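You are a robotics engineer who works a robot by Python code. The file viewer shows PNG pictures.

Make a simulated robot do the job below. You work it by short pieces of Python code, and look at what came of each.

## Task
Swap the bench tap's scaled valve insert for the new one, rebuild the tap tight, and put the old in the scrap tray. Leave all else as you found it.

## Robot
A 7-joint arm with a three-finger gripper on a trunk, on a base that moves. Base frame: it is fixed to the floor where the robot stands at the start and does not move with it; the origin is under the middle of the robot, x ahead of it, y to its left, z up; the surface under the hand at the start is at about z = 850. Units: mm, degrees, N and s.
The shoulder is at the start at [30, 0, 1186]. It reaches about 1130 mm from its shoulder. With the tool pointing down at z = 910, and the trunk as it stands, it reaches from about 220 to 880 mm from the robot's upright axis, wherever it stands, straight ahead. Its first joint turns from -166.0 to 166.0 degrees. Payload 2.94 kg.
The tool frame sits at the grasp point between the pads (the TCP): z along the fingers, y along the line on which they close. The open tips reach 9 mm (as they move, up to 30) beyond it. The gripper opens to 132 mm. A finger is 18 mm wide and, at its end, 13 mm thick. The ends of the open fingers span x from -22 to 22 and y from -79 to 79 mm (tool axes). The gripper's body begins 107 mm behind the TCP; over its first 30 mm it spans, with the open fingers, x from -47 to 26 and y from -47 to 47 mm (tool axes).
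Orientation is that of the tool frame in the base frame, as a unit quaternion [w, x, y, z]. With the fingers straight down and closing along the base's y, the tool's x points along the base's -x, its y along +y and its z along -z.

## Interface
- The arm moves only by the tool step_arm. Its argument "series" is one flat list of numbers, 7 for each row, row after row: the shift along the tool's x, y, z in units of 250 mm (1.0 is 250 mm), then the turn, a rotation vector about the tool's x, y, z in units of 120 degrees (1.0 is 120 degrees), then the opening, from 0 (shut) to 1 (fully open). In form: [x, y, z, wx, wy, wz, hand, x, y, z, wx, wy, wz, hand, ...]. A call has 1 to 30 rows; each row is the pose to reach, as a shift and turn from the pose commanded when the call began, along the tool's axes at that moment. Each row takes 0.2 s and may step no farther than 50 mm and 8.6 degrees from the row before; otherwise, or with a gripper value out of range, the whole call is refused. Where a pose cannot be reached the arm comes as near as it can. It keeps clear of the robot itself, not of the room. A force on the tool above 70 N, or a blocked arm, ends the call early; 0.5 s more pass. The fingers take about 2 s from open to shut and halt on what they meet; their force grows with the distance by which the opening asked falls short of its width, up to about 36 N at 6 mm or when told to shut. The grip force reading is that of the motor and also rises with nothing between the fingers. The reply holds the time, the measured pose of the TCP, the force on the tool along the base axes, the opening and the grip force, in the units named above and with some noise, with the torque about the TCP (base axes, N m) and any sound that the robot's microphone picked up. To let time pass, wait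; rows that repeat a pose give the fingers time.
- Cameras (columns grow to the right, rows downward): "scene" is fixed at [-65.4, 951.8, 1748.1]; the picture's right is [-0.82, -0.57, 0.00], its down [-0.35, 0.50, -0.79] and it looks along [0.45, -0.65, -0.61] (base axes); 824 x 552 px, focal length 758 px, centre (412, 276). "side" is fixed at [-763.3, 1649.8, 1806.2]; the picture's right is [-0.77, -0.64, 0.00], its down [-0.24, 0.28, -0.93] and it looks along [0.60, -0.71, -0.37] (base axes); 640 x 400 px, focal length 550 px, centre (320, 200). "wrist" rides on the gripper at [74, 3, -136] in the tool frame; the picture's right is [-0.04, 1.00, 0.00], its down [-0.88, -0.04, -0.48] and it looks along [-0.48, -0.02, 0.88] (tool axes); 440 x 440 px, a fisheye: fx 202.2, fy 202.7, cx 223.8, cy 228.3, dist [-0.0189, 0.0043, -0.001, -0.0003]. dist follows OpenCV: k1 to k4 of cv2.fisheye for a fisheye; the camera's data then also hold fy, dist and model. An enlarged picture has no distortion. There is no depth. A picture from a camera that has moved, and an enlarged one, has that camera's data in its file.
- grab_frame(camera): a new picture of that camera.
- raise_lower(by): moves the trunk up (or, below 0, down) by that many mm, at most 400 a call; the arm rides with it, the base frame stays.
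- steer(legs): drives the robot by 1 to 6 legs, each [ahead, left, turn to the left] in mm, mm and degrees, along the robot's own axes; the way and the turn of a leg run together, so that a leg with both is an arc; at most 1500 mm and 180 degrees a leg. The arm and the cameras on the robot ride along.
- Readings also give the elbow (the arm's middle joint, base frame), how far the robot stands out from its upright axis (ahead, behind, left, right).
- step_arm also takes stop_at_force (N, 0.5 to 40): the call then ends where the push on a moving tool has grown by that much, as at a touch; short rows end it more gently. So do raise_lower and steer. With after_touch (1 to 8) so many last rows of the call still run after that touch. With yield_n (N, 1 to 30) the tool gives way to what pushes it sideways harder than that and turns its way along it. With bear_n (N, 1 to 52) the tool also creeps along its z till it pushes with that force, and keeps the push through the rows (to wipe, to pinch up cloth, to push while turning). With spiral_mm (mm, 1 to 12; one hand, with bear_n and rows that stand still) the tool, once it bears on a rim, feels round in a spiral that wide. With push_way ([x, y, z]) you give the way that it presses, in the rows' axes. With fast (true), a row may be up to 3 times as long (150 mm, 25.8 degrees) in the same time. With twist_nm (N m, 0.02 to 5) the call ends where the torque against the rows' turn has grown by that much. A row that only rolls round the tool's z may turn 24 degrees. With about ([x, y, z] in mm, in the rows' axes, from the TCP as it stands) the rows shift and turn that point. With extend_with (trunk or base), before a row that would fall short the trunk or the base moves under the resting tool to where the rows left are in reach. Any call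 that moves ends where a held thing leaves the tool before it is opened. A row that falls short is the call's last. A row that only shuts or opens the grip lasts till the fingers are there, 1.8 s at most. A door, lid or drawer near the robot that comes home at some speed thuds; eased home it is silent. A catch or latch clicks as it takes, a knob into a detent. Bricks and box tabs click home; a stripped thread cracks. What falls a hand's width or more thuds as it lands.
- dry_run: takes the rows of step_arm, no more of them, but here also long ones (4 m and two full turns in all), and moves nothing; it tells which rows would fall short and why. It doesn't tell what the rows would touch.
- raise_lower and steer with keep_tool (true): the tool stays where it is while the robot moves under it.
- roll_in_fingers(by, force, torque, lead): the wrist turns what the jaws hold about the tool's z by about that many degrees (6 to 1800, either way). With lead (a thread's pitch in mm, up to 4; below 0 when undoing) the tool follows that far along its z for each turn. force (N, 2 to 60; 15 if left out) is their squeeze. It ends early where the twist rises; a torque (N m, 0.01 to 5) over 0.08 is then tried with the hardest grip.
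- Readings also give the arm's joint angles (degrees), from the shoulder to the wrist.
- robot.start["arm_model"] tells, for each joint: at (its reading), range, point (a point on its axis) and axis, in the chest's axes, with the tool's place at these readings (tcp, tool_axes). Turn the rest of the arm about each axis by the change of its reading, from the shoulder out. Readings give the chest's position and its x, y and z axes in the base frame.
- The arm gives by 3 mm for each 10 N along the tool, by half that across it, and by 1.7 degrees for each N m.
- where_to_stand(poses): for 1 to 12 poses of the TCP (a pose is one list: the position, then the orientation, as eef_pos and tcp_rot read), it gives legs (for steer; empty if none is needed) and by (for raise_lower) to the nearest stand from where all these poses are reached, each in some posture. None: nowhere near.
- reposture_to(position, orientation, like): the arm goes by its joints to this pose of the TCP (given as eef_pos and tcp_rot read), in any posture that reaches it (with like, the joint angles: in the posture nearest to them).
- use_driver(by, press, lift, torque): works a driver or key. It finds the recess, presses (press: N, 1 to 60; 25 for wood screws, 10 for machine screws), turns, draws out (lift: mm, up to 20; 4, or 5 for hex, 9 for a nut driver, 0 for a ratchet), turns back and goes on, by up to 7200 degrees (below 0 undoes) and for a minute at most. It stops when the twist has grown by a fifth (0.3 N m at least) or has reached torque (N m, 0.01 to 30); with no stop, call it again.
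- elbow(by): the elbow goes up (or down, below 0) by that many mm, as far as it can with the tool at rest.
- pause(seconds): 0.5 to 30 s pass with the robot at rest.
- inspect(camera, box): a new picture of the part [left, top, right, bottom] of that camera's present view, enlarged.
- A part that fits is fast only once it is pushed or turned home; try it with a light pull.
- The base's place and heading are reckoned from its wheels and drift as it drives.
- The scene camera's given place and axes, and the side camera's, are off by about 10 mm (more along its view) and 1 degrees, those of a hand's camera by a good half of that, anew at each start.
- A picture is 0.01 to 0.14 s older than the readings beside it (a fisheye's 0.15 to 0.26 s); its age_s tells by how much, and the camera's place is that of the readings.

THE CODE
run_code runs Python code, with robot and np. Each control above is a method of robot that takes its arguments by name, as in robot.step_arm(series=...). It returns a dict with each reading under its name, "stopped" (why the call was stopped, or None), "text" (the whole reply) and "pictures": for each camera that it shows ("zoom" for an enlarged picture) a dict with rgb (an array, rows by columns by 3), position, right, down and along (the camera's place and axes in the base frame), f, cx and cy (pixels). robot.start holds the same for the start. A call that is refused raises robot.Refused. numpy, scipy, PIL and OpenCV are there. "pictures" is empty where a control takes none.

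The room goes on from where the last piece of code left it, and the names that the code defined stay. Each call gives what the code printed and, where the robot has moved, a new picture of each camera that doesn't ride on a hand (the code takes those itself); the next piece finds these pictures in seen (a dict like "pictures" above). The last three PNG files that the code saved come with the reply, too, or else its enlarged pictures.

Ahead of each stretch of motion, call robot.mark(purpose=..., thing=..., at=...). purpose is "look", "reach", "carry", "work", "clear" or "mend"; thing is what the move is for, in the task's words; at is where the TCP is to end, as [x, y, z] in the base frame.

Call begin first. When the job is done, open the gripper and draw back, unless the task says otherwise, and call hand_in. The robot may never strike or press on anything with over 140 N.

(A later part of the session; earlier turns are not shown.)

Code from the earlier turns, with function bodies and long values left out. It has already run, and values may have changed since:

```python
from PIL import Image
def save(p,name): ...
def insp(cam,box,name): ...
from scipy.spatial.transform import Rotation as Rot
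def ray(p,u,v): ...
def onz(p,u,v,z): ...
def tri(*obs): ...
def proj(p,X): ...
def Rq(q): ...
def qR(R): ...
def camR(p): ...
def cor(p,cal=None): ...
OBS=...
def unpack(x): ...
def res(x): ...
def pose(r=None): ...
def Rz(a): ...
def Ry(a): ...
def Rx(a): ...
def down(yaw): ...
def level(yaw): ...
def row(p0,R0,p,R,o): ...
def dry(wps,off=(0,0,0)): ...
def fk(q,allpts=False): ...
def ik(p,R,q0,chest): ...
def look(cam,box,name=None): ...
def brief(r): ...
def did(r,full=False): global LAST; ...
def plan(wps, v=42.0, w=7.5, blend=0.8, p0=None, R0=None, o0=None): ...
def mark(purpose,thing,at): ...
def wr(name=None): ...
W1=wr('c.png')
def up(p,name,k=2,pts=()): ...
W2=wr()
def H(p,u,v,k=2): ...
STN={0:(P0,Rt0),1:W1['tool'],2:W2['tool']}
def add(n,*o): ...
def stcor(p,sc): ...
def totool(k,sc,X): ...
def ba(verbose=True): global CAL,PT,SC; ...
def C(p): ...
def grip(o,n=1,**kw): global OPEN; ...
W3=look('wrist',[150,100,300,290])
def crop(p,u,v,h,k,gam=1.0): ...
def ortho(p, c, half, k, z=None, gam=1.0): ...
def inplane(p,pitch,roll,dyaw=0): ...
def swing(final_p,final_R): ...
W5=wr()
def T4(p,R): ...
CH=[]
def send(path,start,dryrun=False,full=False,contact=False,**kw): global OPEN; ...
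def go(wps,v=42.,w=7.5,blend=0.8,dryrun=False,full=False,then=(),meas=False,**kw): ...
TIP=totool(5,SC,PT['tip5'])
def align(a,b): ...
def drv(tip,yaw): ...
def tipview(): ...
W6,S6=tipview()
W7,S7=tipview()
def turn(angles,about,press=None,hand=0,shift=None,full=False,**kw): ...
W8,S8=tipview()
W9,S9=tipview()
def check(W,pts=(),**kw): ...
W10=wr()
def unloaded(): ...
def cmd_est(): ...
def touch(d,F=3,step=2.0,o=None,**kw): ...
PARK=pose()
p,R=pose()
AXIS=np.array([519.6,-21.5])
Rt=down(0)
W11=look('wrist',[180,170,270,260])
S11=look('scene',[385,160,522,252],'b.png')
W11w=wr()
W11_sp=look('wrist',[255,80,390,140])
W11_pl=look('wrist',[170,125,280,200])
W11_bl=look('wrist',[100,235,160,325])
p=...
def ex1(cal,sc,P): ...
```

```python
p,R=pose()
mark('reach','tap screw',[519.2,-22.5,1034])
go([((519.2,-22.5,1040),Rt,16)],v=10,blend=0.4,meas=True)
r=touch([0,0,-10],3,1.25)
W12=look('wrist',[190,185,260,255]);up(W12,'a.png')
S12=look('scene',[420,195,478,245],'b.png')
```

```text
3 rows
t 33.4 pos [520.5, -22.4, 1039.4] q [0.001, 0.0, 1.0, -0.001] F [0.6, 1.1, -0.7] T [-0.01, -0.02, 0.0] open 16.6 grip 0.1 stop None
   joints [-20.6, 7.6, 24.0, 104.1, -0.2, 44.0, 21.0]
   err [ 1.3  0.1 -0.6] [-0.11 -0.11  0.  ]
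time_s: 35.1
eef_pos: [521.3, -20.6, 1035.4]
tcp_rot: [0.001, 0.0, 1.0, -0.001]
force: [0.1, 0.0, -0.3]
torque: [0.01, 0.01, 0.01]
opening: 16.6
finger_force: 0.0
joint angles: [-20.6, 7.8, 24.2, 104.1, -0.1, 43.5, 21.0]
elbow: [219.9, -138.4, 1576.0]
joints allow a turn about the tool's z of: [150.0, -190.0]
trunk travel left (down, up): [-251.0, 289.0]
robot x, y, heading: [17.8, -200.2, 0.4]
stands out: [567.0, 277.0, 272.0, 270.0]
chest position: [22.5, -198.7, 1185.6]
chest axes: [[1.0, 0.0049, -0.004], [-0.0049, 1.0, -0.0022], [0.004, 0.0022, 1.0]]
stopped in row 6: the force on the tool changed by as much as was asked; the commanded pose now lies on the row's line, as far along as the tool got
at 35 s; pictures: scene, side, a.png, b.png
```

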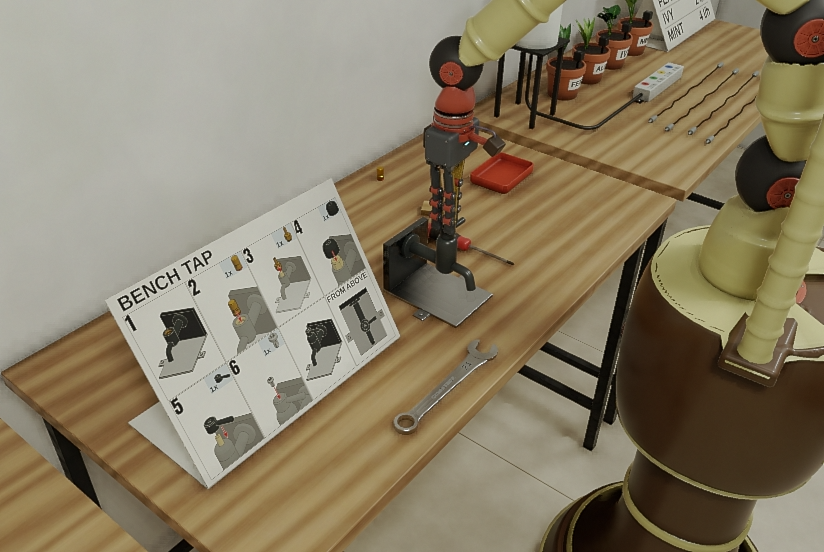

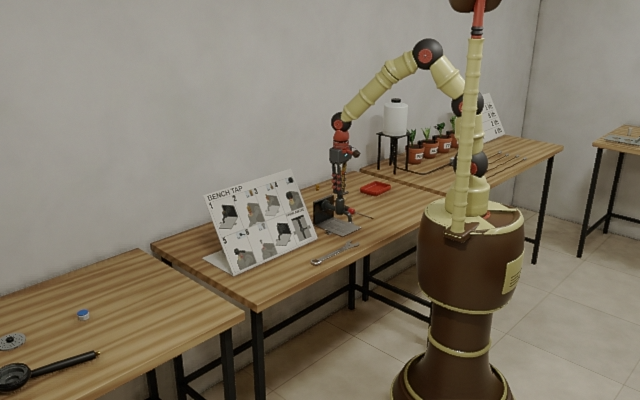

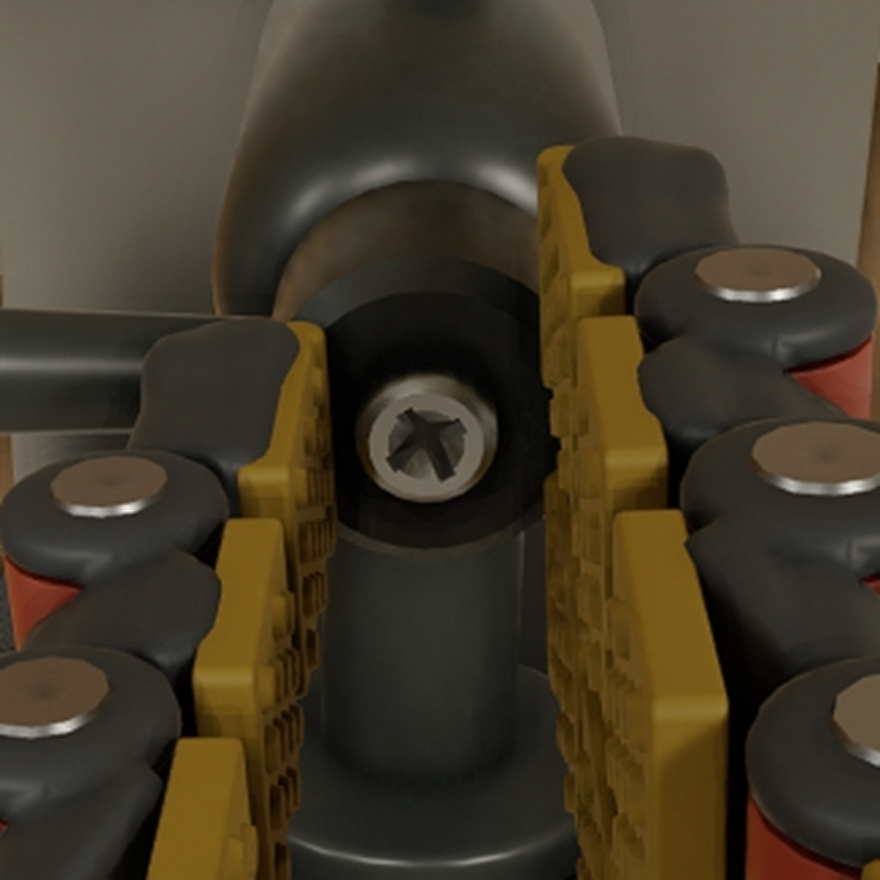

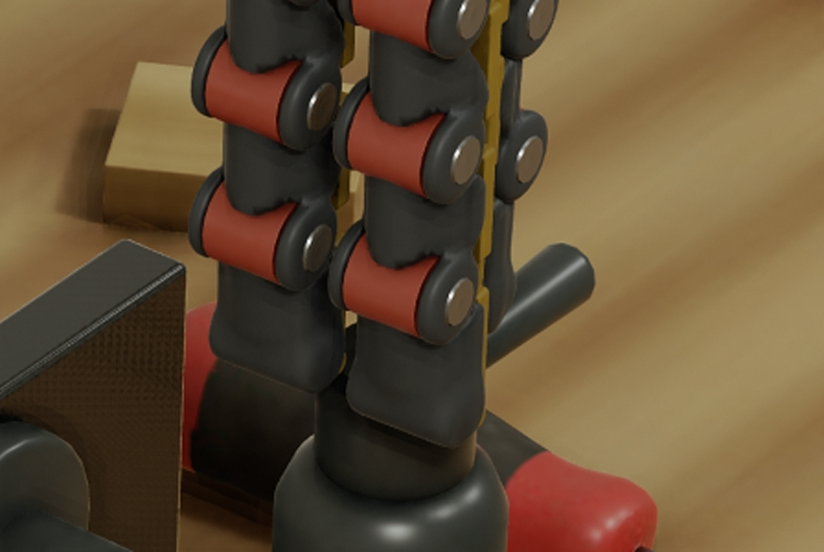

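```python
def tray_(p,u,v):
    # ray in the tool frame, from the fixed mount
    q=cor(p);o,d=ray(q,u,v);Rc=camR(q);return CAMP,CAMR@(Rc.T@d)
est=[]
for w_ in (W1,W2,W3,W5,W11,W12,W10):
    q=cor(w_);p,R=w_['tool'];est.append((R.T@(q['position']-p),R.T@camR(q)));print(est[-1][0],np.degrees(Rot.from_matrix(est[-1][1]).as_rotvec()))
CAMP=np.mean([e[0] for e in est],0);CAMR=Rot.from_matrix([e[1] for e in est]).mean().as_matrix()
def intool(p,u,v,z,k=2):
    o,d=tray_(p,u/k,v/k);return o+d*(z-o[2])/d[2]
print('head top',intool(W12,427,447,26),'hub top',intool(W12,429,410,30.5))
print('thumb corner',intool(W12,324,323,29.5),'finger corner',intool(W12,540,148,29.5))
```

```text
[  83.29    4.09 -146.66] [-21.2  -22.66  90.19]
[  79.82    3.13 -145.91] [-21.34 -22.79  90.01]
[  82.38    3.26 -144.23] [-21.26 -22.76  90.17]
[  82.09    4.32 -147.26] [-21.41 -22.75  89.96]
[  82.28    3.72 -144.45] [-21.19 -22.76  90.06]
[  82.25    4.02 -145.41] [-21.29 -22.65  90.1 ]
[  83.58    4.95 -144.98] [-21.19 -22.79  90.07]
head top [-0.07 -0.21 26.  ] hub top [ 0.97 -0.05 30.5 ]
thumb corner [ 9.01 -7.76 29.5 ] finger corner [22.35  8.94 29.5 ]
at 35 s; pictures: none, as the robot has not moved
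```

```python
MOUNT=np.mean([w_['tool'][1].T@(w_['position']-w_['tool'][0]) for w_ in (W1,W2,W3,W5,W11,W12,W10,W6,W7,W8,W9)],0)
MOUNTR=Rot.from_matrix([w_['tool'][1].T@camR(w_) for w_ in (W1,W2,W3,W5,W11,W12,W10,W6,W7,W8,W9)]).mean().as_matrix()
def campose(w_):
    U,_,V=np.linalg.svd(camR(w_));R=U@V@MOUNTR.T;return w_['position']-R@MOUNT,R
for w_ in (W5,W6,W7,W8,W9,W11,W12): print(w_['tool'][0],campose(w_)[0],campose(w_)[0]+campose(w_)[1]@TIP)
mark('work','tap screw',[520,-22,1042])
r=did(robot.roll_in_fingers(by=-1800,force=18,lead=-1.0),True);CH.clear()
W13=look('wrist',[190,185,260,255]);up(W13,'a.png')
S13=look('scene',[420,195,478,245],'b.png')
```

```text
[ 507.1  -25.4 1204.3] [ 506.04  -24.92 1204.57] [ 525.23  -23.09 1028.83]
[ 502.3  -19.1 1186.7] [ 500.78  -18.73 1186.16] [ 518.61  -20.56 1010.27]
[ 501.7  -19.9 1180.5] [ 501.36  -20.38 1182.03] [ 519.49  -21.26 1006.17]
[ 502.2  -23.1 1180.2] [ 501.41  -22.33 1181.39] [ 520.64  -20.07 1005.66]
[ 506.1  -28.9 1181.2] [ 502.96  -28.96 1180.23] [ 519.46  -19.44 1004.46]
[ 517.8  -22.2 1053.4] [ 517.51  -22.87 1051.49] [ 341.9   -20.9  1031.15]
[ 521.3  -20.6 1035.4] [ 521.02  -20.63 1034.43] [ 345.37  -18.63 1014.46]
time_s: 106.3
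eef_pos: [520.7, -20.8, 1037.2]
tcp_rot: [0.007, 0.996, -0.089, -0.003]
force: [-1.2, -0.4, -0.1]
mean force: [-0.78, 0.22, 1.23]
torque: [0.01, 0.02, -0.04]
opening: 13.2
finger_force: 0.1
joint angles: [-20.9, 5.1, 30.0, 99.5, -0.7, 45.8, -148.0]
elbow: [216.5, -137.4, 1569.4]
trunk travel left (down, up): [-251.0, 289.0]
robot x, y, heading: [17.8, -200.2, 0.4]
stands out: [602.0, 277.0, 272.0, 270.0]
chest position: [22.3, -198.7, 1185.7]
chest axes: [[1.0, 0.005, -0.0039], [-0.005, 1.0, -0.0022], [0.0039, 0.0022, 1.0]]
fingers rolled: -1070.0
strokes: 7
at 106 s; pictures: scene, side, a.png, b.png
```

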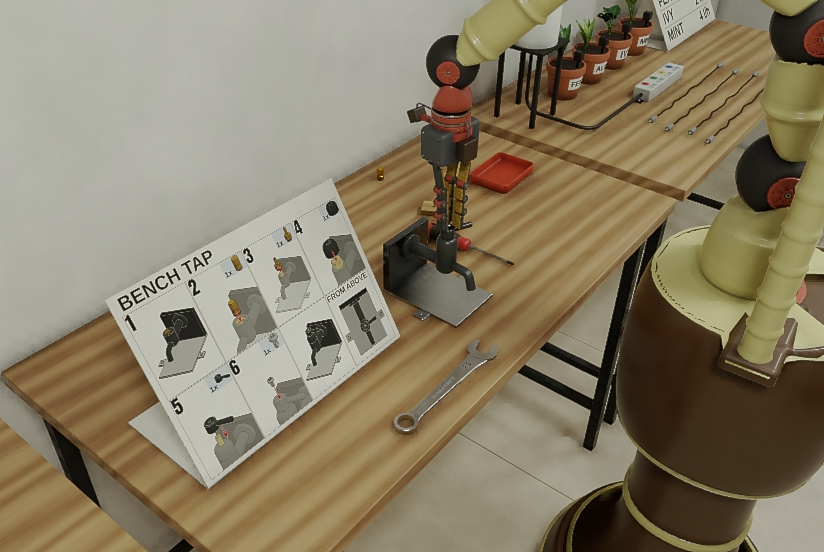

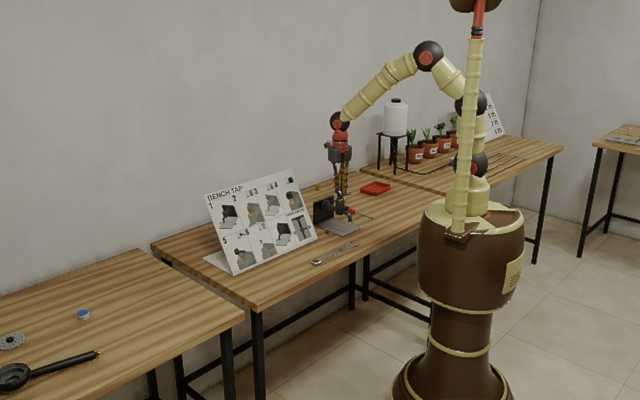

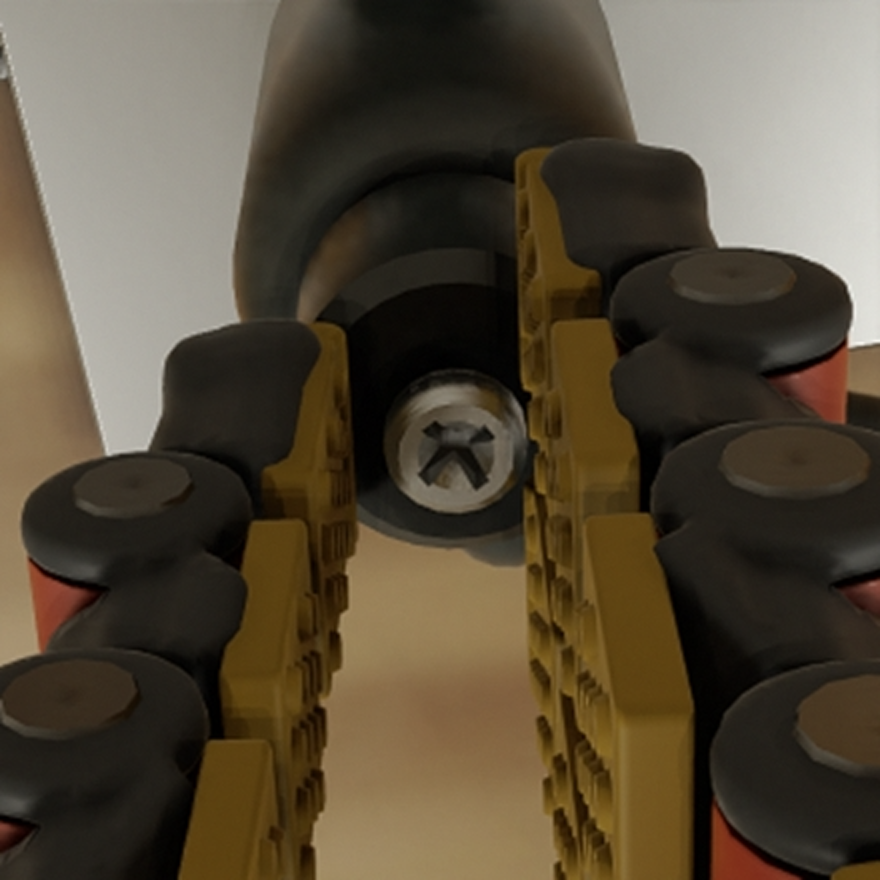

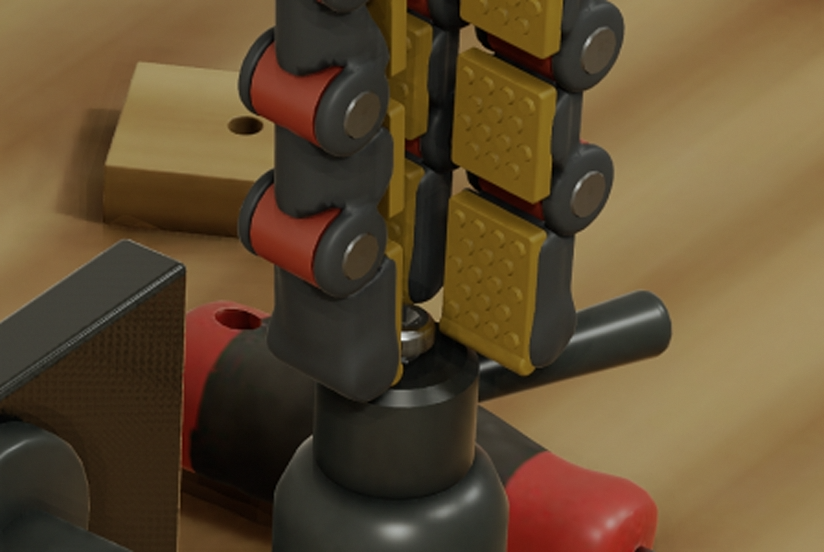

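```python
r=did(robot.roll_in_fingers(by=-1800,force=18,lead=-0.9),True);CH.clear()
W14=look('wrist',[190,185,260,255]);up(W14,'a.png')
S14=look('scene',[420,195,478,245],'b.png')
```

```text
time_s: 158.4
eef_pos: [522.4, -20.3, 1044.6]
tcp_rot: [0.007, 0.996, -0.086, -0.001]
force: [-0.3, -0.2, -0.5]
torque: [0.02, 0.0, 0.0]
opening: 7.1
finger_force: 35.8
joint angles: [-21.0, 3.9, 30.8, 99.0, -0.9, 46.5, -148.2]
elbow: [210.5, -138.0, 1571.8]
trunk travel left (down, up): [-251.0, 289.0]
robot x, y, heading: [17.8, -200.2, 0.4]
stands out: [601.0, 277.0, 272.0, 270.0]
chest position: [22.2, -198.7, 1185.7]
chest axes: [[1.0, 0.005, -0.0038], [-0.005, 1.0, -0.0021], [0.0038, 0.0022, 1.0]]
fingers rolled: -720.0
strokes: 5
stopped: it has come off its thread and is still held
at 158 s; pictures: scene, side, a.png, b.png
```

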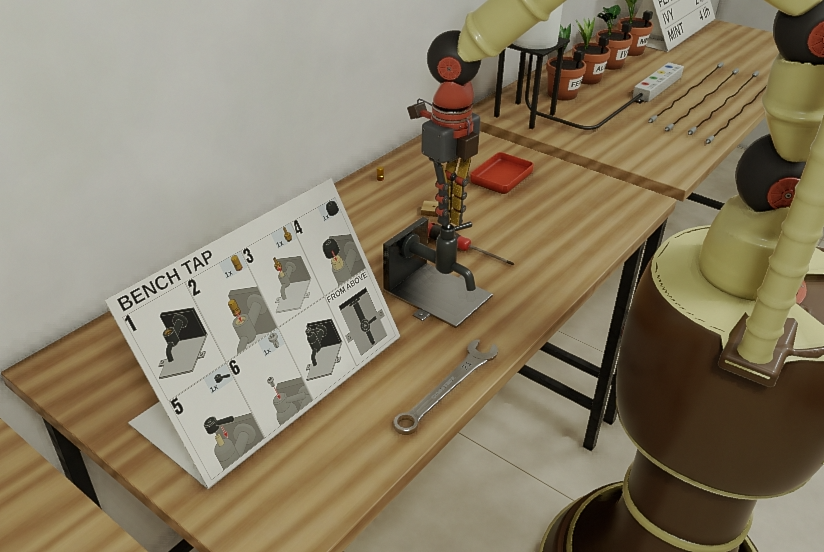

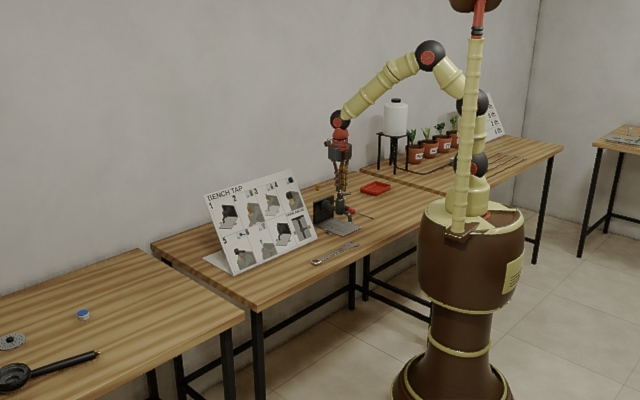

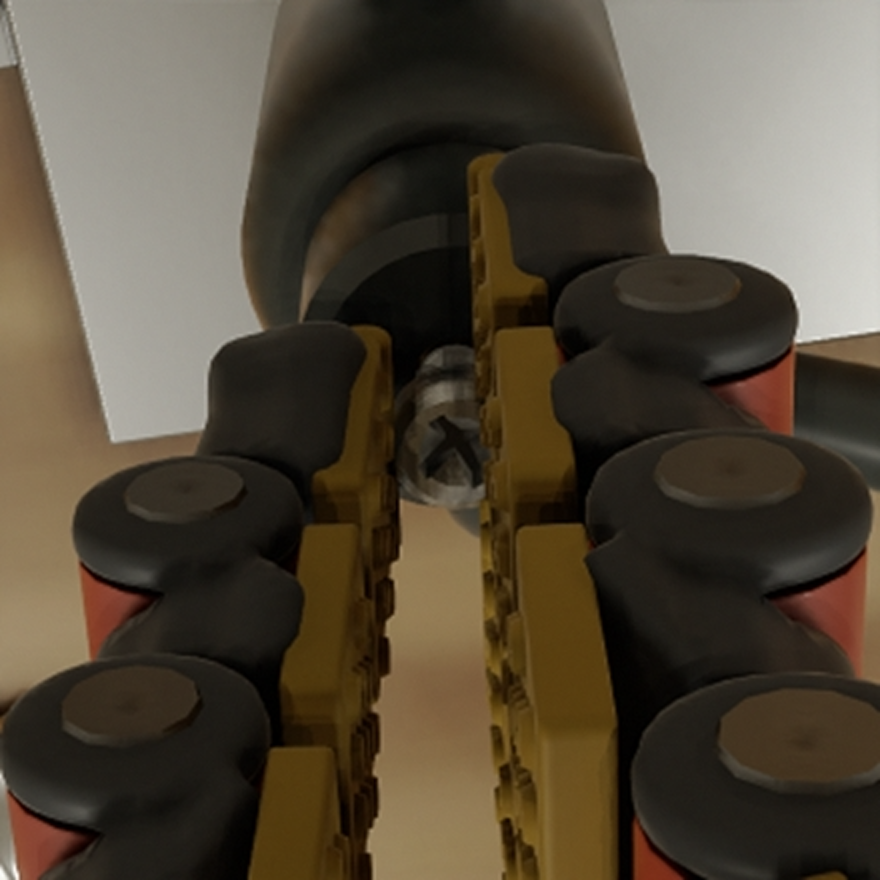

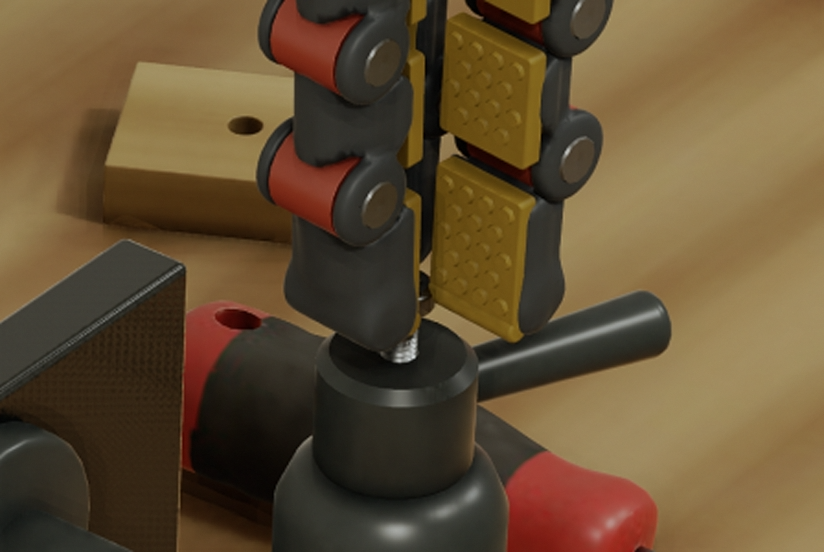

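```python
OPEN=0
print('head',intool(W14,449,452,25.5))
p,R=pose();Rb=down(105)
BH=PT['bh'].copy()
mark('carry','tap screw',[BH[0],BH[1],896])
go([(p+[0,0,22],R,0,18),((560,-90,1075),down(155),0),((680,-235,990),down(115),0),((BH[0],BH[1]+0,945),Rb,0),((BH[0],BH[1],918),Rb,0,15)])
W15=look('wrist',[190,175,260,245]);up(W15,'a.png')
S15=look('scene',[400,170,470,225],'b.png')
```

```text
head [-0.32  1.47 25.5 ]
15 rows
t 162.3 pos [700.0, -261.5, 918.7] q [-0.002, 0.794, -0.607, 0.0] F [0.0, 0.1, 0.2] T [0.01, -0.01, 0.0] open 7.1 grip 36.5 stop None
   joints [5.6, 30.9, 29.0, 75.4, 0.2, 44.4, -110.6]
   err [-0.62  1.1   0.7 ] [ 0.18 -0.14  0.21]
at 162 s; pictures: scene, side, a.png, b.png
```

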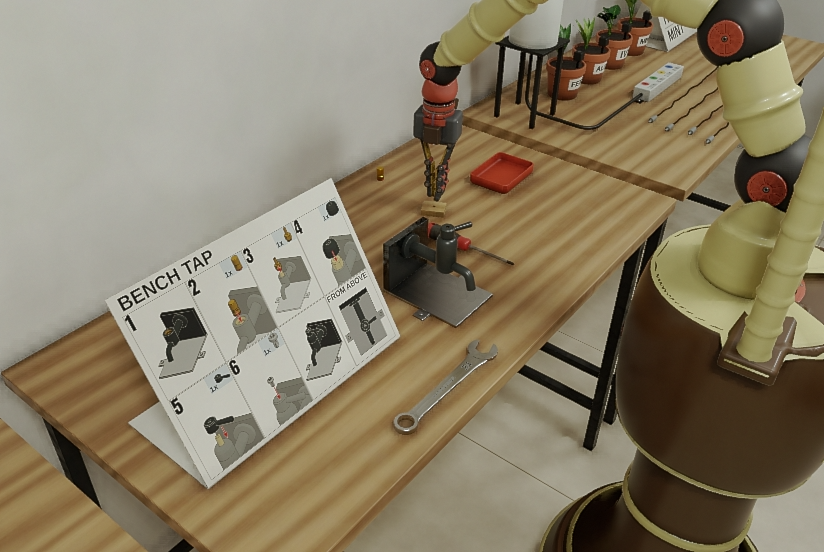

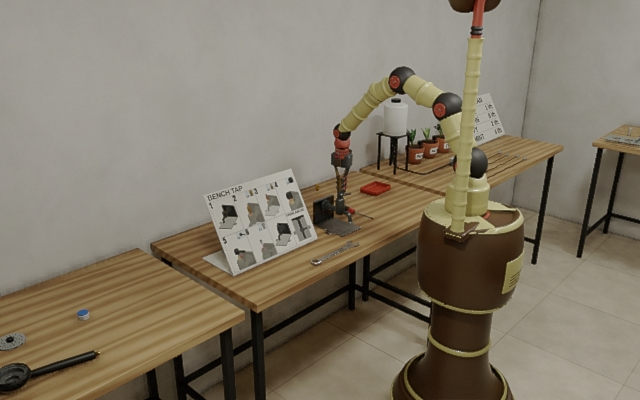

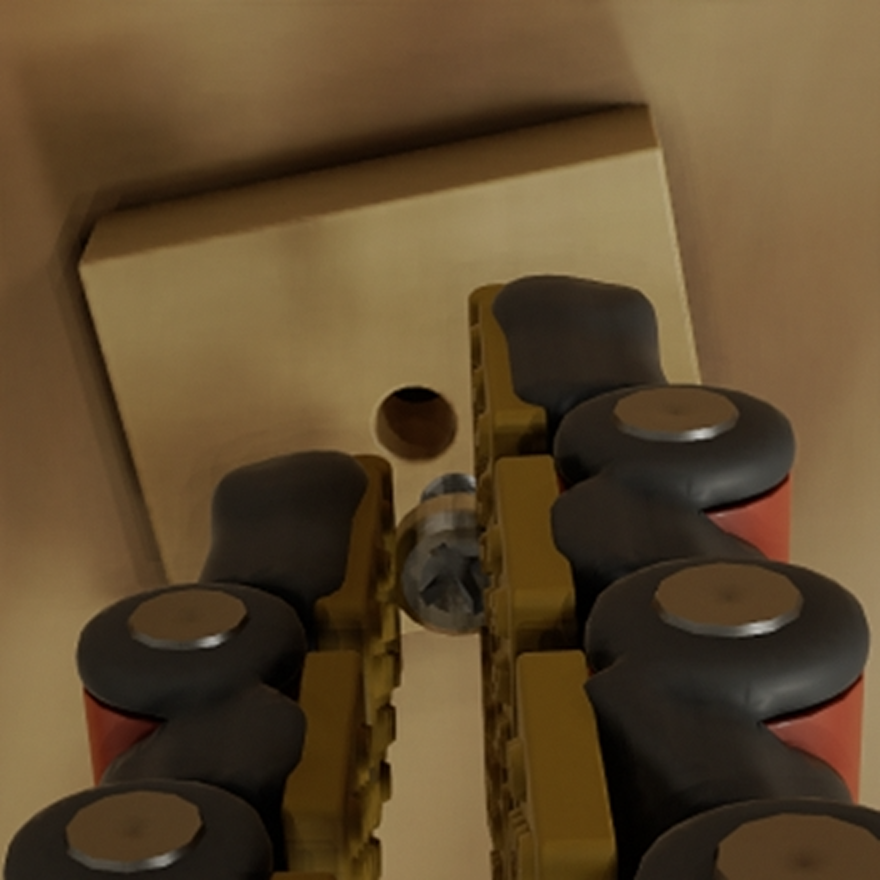

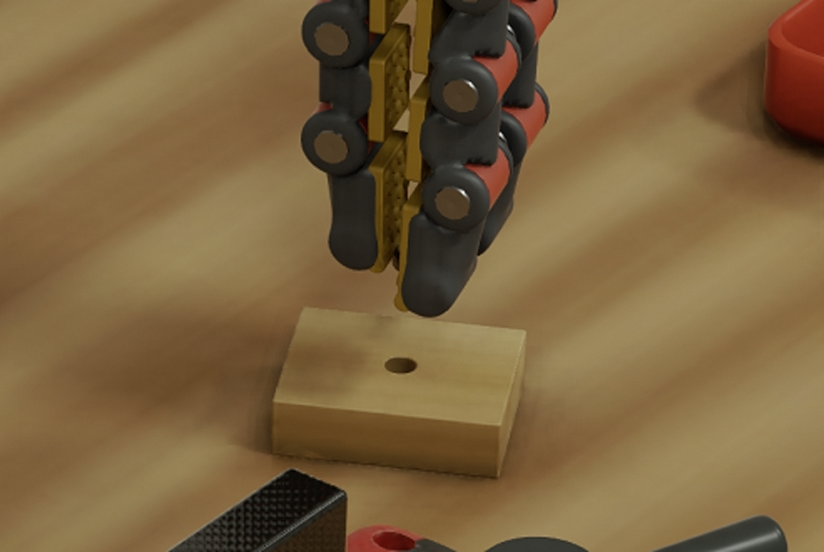

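```python
for z in (36,38,40,42,44): print(intool(W15,450,474,z))
print('hole',intool(W15,416,423,54.4),intool(W15,376,423,54.4),intool(W15,457,423,54.4))
print('head',intool(W15,452,582,25.5))
print(pose()[0],campose(W15)[0],pose()[1].T@(BH-pose()[0]))
```

```text
[ 3.94  1.71 36.  ]
[ 3.08  1.69 38.  ]
[ 2.22  1.66 40.  ]
[ 1.36  1.64 42.  ]
[ 0.49  1.61 44.  ]
hole [ 0.96 -1.33 54.4 ] [ 1.08 -4.83 54.4 ] [ 0.83  2.26 54.4 ]
head [-0.61  1.69 25.5 ]
[ 700.  -261.5  918.7] [ 698.8  -261.53  918.9 ] [ 1.35 -0.14 54.22]
at 162 s; pictures: none, as the robot has not moved
```

```python
def rel(d,R=None,o=None,**kw):
    p,R0=pose();return go([(p+np.array(d,float),R0 if R is None else R,OPEN if o is None else o)],meas=True,**kw)
p,R=pose();d=R@[1.4,-3.0,0]
go([(p+d+[0,0,-7],R,0),(p+d+[0,0,-27],R,0)],v=4,blend=0.3,meas=True,stop_at_force=3)
W16=look('wrist',[190,175,260,245]);up(W16,'a.png')
```

```text
8 rows
time_s: 164.7
eef_pos: [703.7, -262.0, 891.8]
tcp_rot: [-0.002, 0.794, -0.607, 0.0]
force: [0.0, -0.4, 0.9]
torque: [0.02, -0.04, -0.01]
opening: 7.1
finger_force: 36.3
joint angles: [5.7, 33.3, 29.6, 74.2, 0.2, 42.6, -110.7]
elbow: [385.0, -232.7, 1439.3]
joints allow a turn about the tool's z of: [280.0, -60.0]
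trunk travel left (down, up): [-251.0, 289.0]
robot x, y, heading: [17.8, -200.2, 0.4]
stands out: [742.0, 277.0, 270.0, 270.0]
chest position: [24.5, -201.0, 1186.3]
chest axes: [[1.0, 0.005, -0.0058], [-0.005, 1.0, -0.0004], [0.0058, 0.0004, 1.0]]
stopped in row 8: the force on the tool changed by as much as was asked; the commanded pose now lies on the row's line, as far along as the tool got
at 165 s; pictures: scene, side, a.png
```

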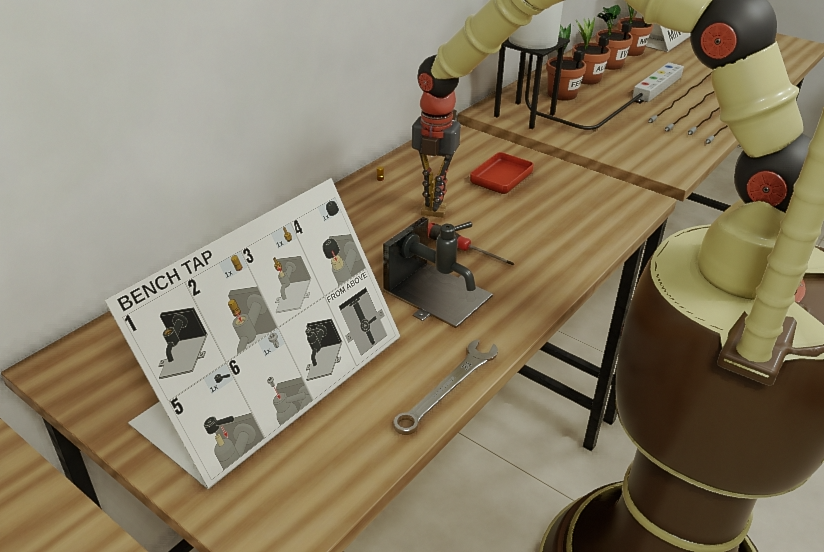

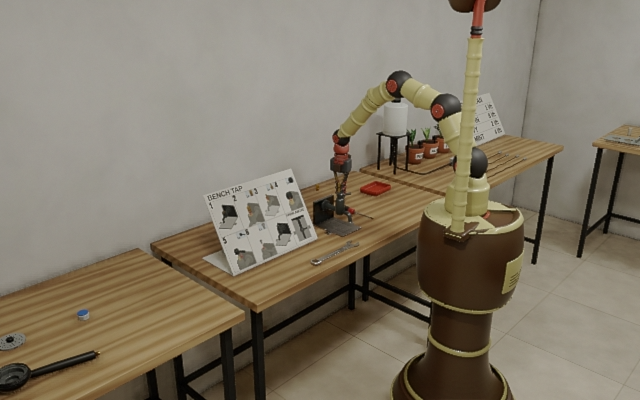

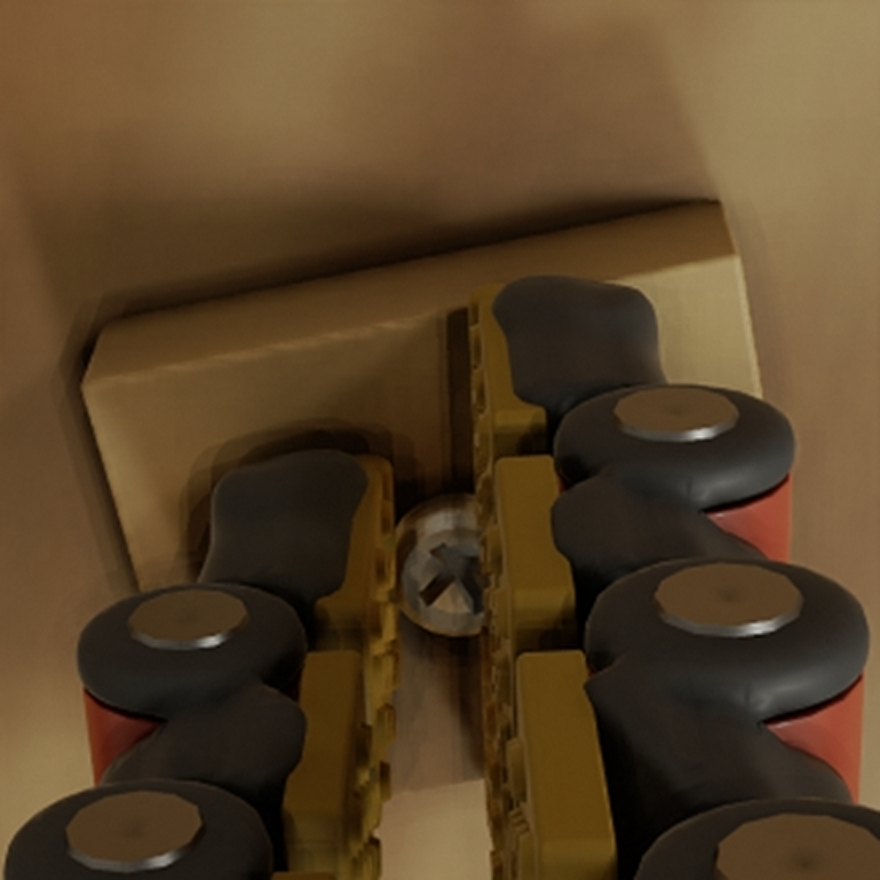

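```python
SCREWPARK=pose()
AXIS=np.array([520.2,-21.6])
for nm,pp,uv in (('before',S6,(573,270)),('now',S14,(648,321))):
    t=onz(cor(pp),*uv,997);print(nm,t,np.degrees(np.arctan2(t[1]-AXIS[1],t[0]-AXIS[0])))
print('hub top',onz(cor(S6),399,354,1005),'hub foot',tri((cor(S6),395,500),(dict(position=[AXIS[0]-7.4,AXIS[1]+10.6,0],right=[1,0,0],down=[0,1,0],along=[0,0,1],f=1,cx=0,cy=0),0,0)))
t=onz(cor(S14),648,321,997);az=np.degrees(np.arctan2(t[1]-AXIS[1],t[0]-AXIS[0]))
Rl=down(az+180)
mark('clear','tap screw',SCREWPARK[0]+[0,0,40])
grip(17)
p,R=pose()
mark('reach','tap lever',[*AXIS,1045])
go([(p+[0,0,45],R,17),((660,-210,1030),down(92),30),((550,-55,1075),Rl,40),((*AXIS,1066),Rl,40),((*AXIS,1046),Rl,40,20)])
W17=look('wrist',[170,140,280,260]);up(W17,'a.png')
S17=look('scene',[400,170,500,270],'b.png')
```

```text
before [516.9 -72.2 997. ] -93.73517001390427
now [498.9  -66.26 997.  ] -115.49258129870334
hub top [ 520.02  -23.1  1005.  ] hub foot (array([512.51, -11.17, 986.32]), [0.3, 0.3])
t 165.9 pos [703.8, -262.0, 892.3] q [0.0, 0.794, -0.607, 0.0] F [-0.4, -1.0, 1.8] T [-0.03, -0.06, 0.01] open 14.6 grip 0.1 stop None
   joints [5.6, 33.4, 29.5, 74.1, 0.0, 42.7, -110.5]
13 rows
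t 169.7 pos [521.3, -22.5, 1046.5] q [0.001, -0.534, 0.846, -0.001] F [0.0, -0.3, 0.5] T [0.02, 0.01, -0.01] open 40.1 grip 0.0 stop None
   joints [-20.5, 3.0, 31.2, 99.3, 0.0, 46.1, -43.7]
   err [ 1.1 -0.9  0.5] [-0.04 -0.16  0.01]
at 170 s; pictures: scene, side, a.png, b.png
```

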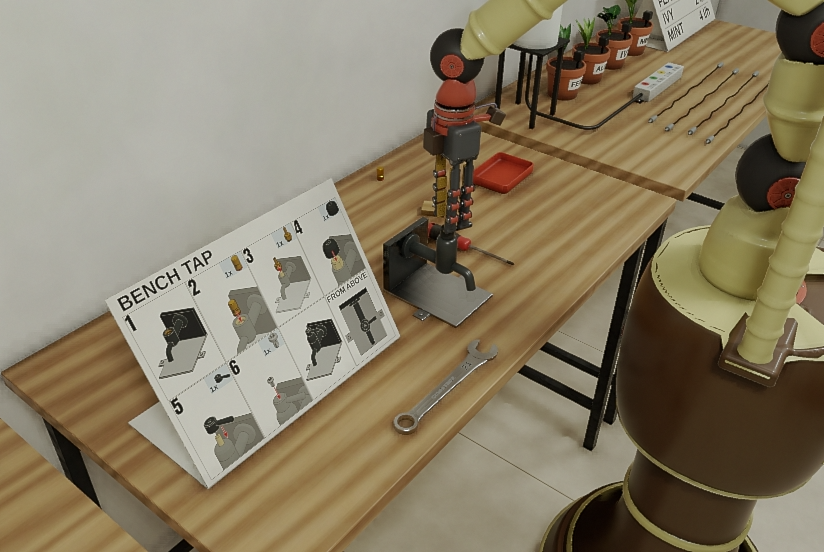

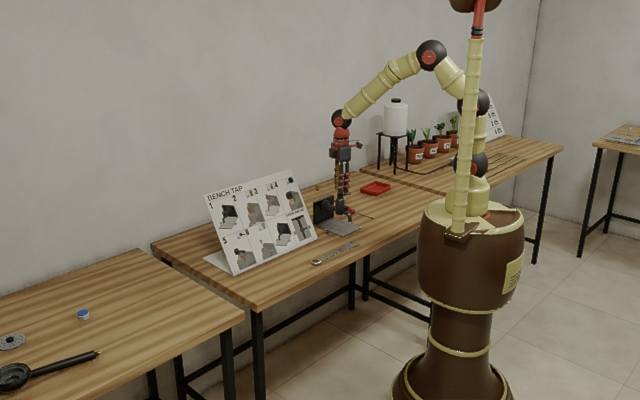

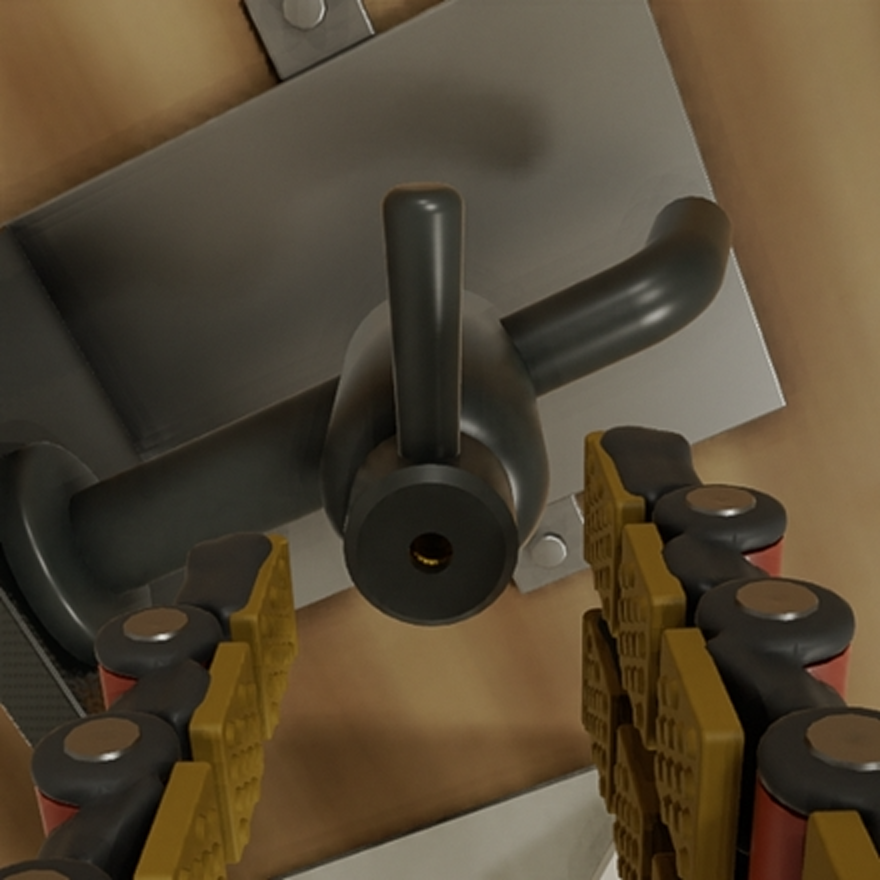

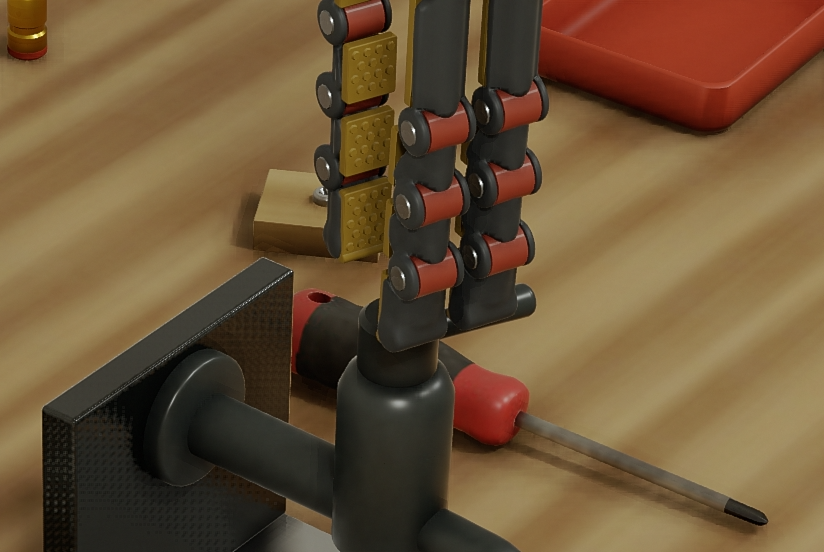

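```python
h=intool(W17,431,553,41.5);print(h,intool(W17,423,190,48),intool(W17,345,545,44),intool(W17,519,545,44))
p,R=pose();d=R@[h[0],h[1]-0.5,0];tg=np.array([p[0]+d[0],p[1]+d[1],1020.5])
mark('reach','tap lever',tg)
go([(tg,R,34)],v=14,blend=0.5,meas=True,then=[0])
LEVER0=pose()
W18=look('wrist',[170,140,280,260]);up(W18,'a.png')
mark('carry','tap lever',tg+[0,0,40])
r=touch([0,0,36],12,4,o=0)
S18=look('scene',[400,170,500,270],'b.png')
W19=look('wrist',[170,140,280,260]);up(W19,'c.png')
```

```text
[ 0.83 -0.39 41.5 ] [51.58  0.41 48.  ] [  1.5  -13.33  44.  ] [ 0.59 12.83 44.  ]
5 rows
t 171.9 pos [520.5, -23.1, 1021.0] q [-0.002, -0.534, 0.846, 0.0] F [-1.3, 0.2, 0.6] T [0.04, 0.04, -0.05] open 24.7 grip 35.5 stop None
   joints [-20.4, 4.9, 32.6, 99.0, 0.0, 43.4, -43.8]
   err [-1.24  0.53  0.5 ] [-0.09  0.35 -0.  ]
t 174.0 pos [520.6, -22.2, 1055.9] q [-0.001, -0.534, 0.846, -0.001] F [0.3, -0.4, 0.0] T [-0.01, -0.03, -0.01] open 24.7 grip 36.0 stop None
   joints [-20.4, 2.7, 30.6, 99.1, -0.1, 47.5, -43.7]
at 174 s; pictures: scene, side, a.png, b.png, c.png
```

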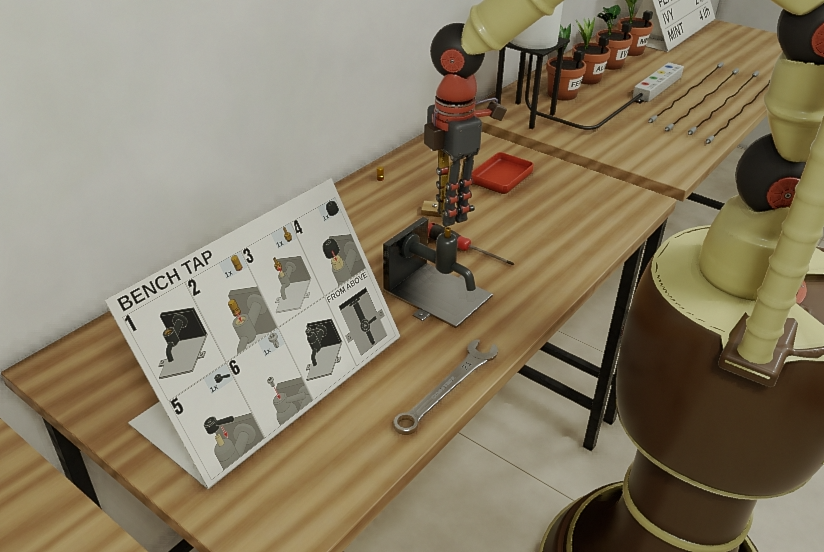

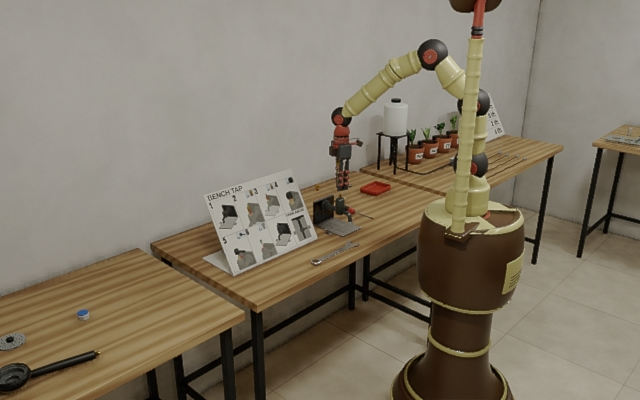

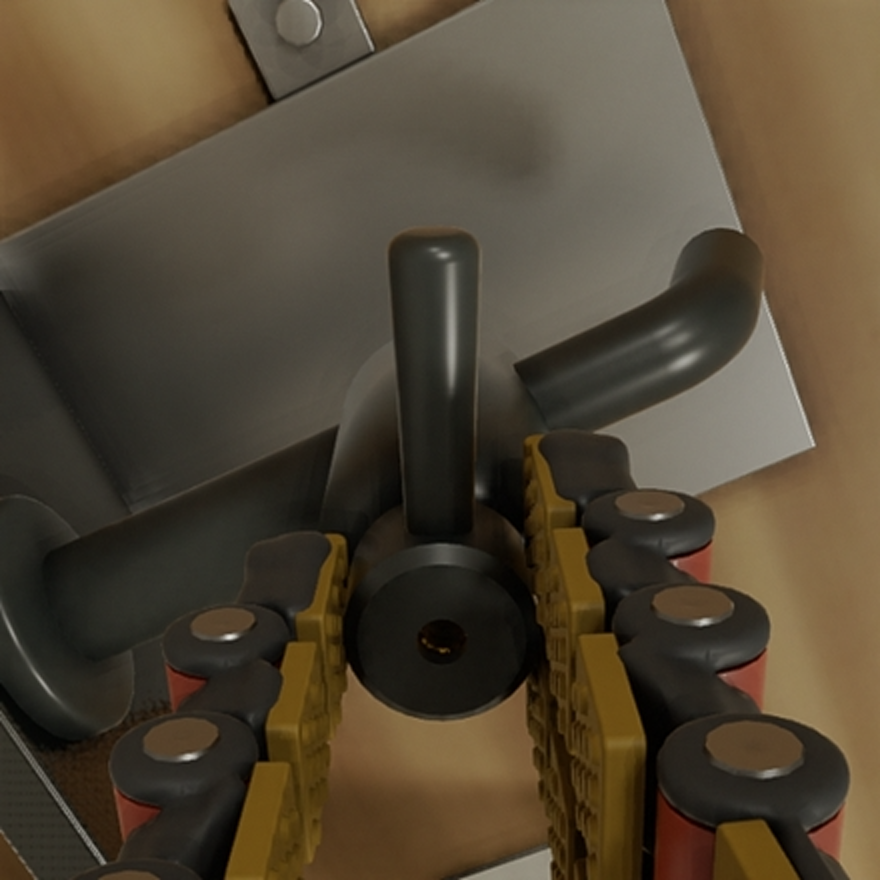

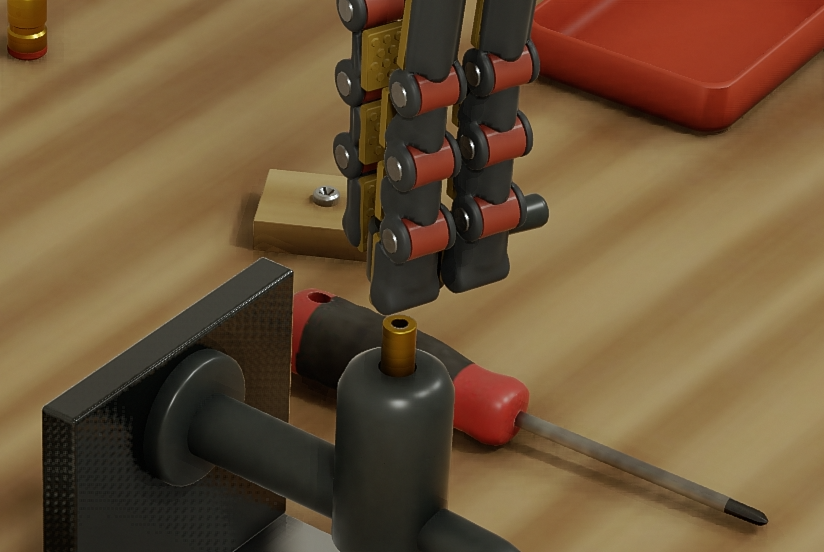

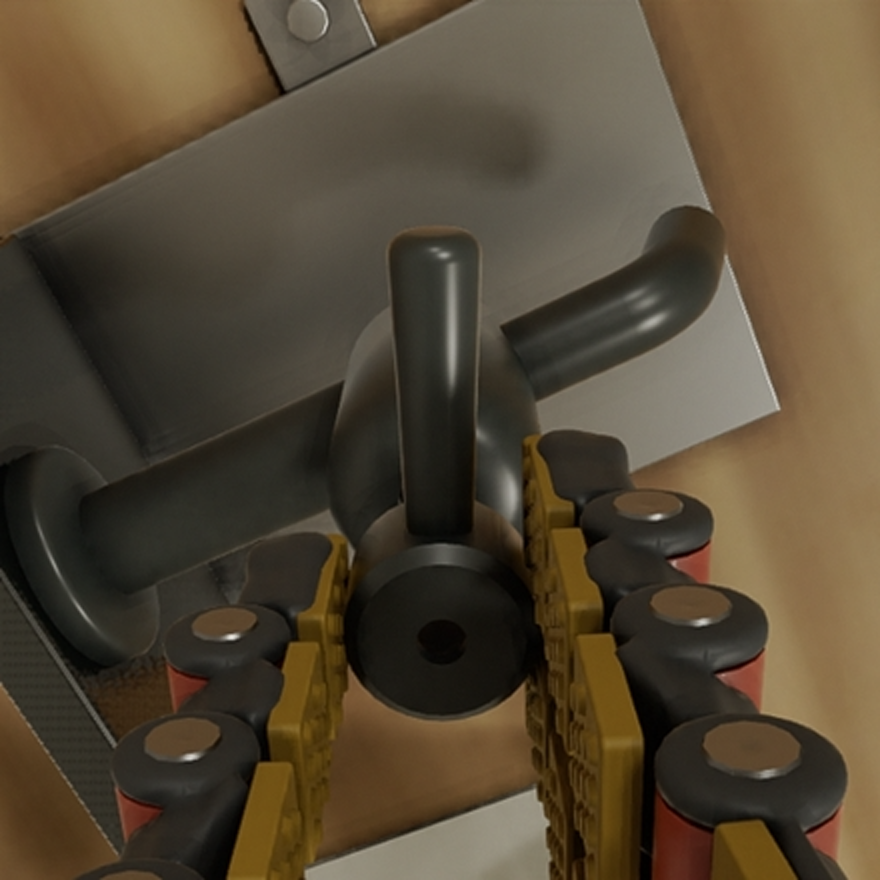

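```python
PL=np.array([575,-290,885.])
mark('carry','tap lever',PL)
go([((540,-120,1050),Rl,0),((575,-280,960),Rl,0),(PL+[0,0,40],Rl,0),(PL+[0,0,9],Rl,0,20)])
r=touch([0,0,-14],3,2,o=0)
LEVERPARK=pose()
```

```text
12 rows
t 177.3 pos [575.4, -290.5, 894.0] q [-0.001, -0.534, 0.845, 0.0] F [-0.1, 0.7, -0.9] T [0.01, -0.01, 0.01] open 24.7 grip 35.8 stop None
   joints [9.9, 17.6, 37.8, 92.5, 0.1, 31.7, -74.2]
   err [ 0.4 -0.5  0. ] [-0.06  0.1   0.07]
time_s: 179.3
eef_pos: [575.7, -289.9, 883.3]
tcp_rot: [-0.001, -0.534, 0.845, 0.0]
force: [0.1, 0.2, -1.0]
torque: [-0.02, 0.04, 0.02]
opening: 24.7
finger_force: 35.7
joint angles: [9.8, 18.6, 38.3, 92.1, 0.2, 30.8, -74.2]
elbow: [324.3, -247.4, 1488.1]
joints allow a turn about the tool's z of: [240.0, -90.0]
trunk travel left (down, up): [-251.0, 289.0]
robot x, y, heading: [17.8, -200.2, 0.4]
stands out: [616.0, 277.0, 270.0, 270.0]
chest position: [24.2, -200.8, 1185.4]
chest axes: [[1.0, 0.005, -0.0049], [-0.005, 1.0, -0.0002], [0.0049, 0.0002, 1.0]]
stopped in row 7: the force on the tool changed by as much as was asked; the commanded pose now lies on the row's line, as far along as the tool got
at 179 s; pictures: scene, side
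```

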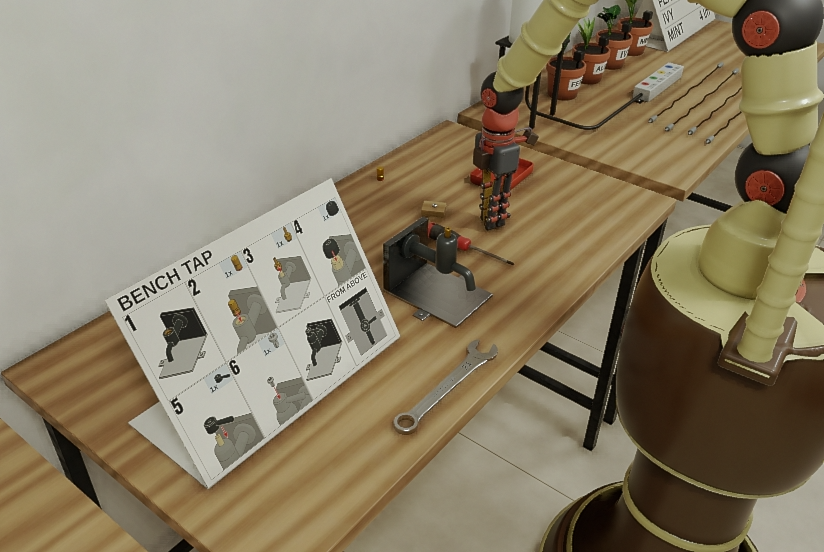

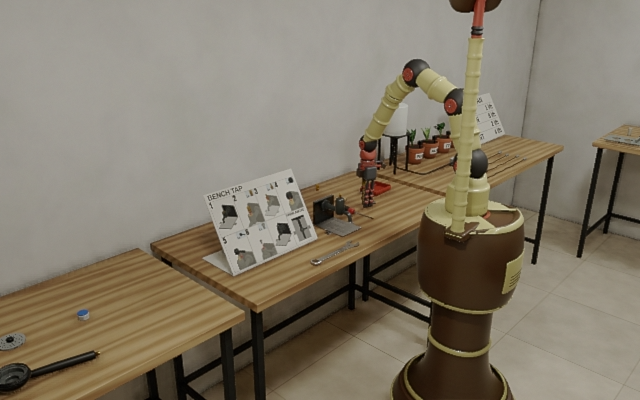

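```python
S20=look('scene',[410,215,490,290]);Image.fromarray(((S20['rgb']/255.)**0.6*255).astype(np.uint8)).save('a.png')
def onaxis(p,u,v,xy,r=0,k=1):
    # height at which the ray passes the near side of an upright cylinder
    o,d=ray(cor(p),u/k,v/k);h=d[:2]/np.linalg.norm(d[:2]);t=((np.array(xy)-o[:2])@h-r)/np.linalg.norm(d[:2]);X=o+t*d
    return X,float(np.cross(np.r_[h,0],np.r_[X[:2]-xy,0])[2])
print(onaxis(S18,400,323,AXIS),onaxis(S18,383,325,AXIS),onaxis(S18,417,325,AXIS),onaxis(S18,337,400,AXIS),onaxis(S18,454,400,AXIS))
Sp=look('scene',[275,205,365,290],'b.png')
```

```text
(array([ 519.26,  -22.16, 1002.73]), -1.0902356877155288) (array([ 523.9 ,  -19.38, 1001.63]), 4.311799459117065) (array([ 514.54,  -24.92, 1002.35]), -6.562001111044761) (array([535.44, -12.2 , 971.87]), 17.907525580430793) (array([502.85, -31.52, 974.42]), -19.989904383505454)
at 179 s; pictures: a.png, b.png
```

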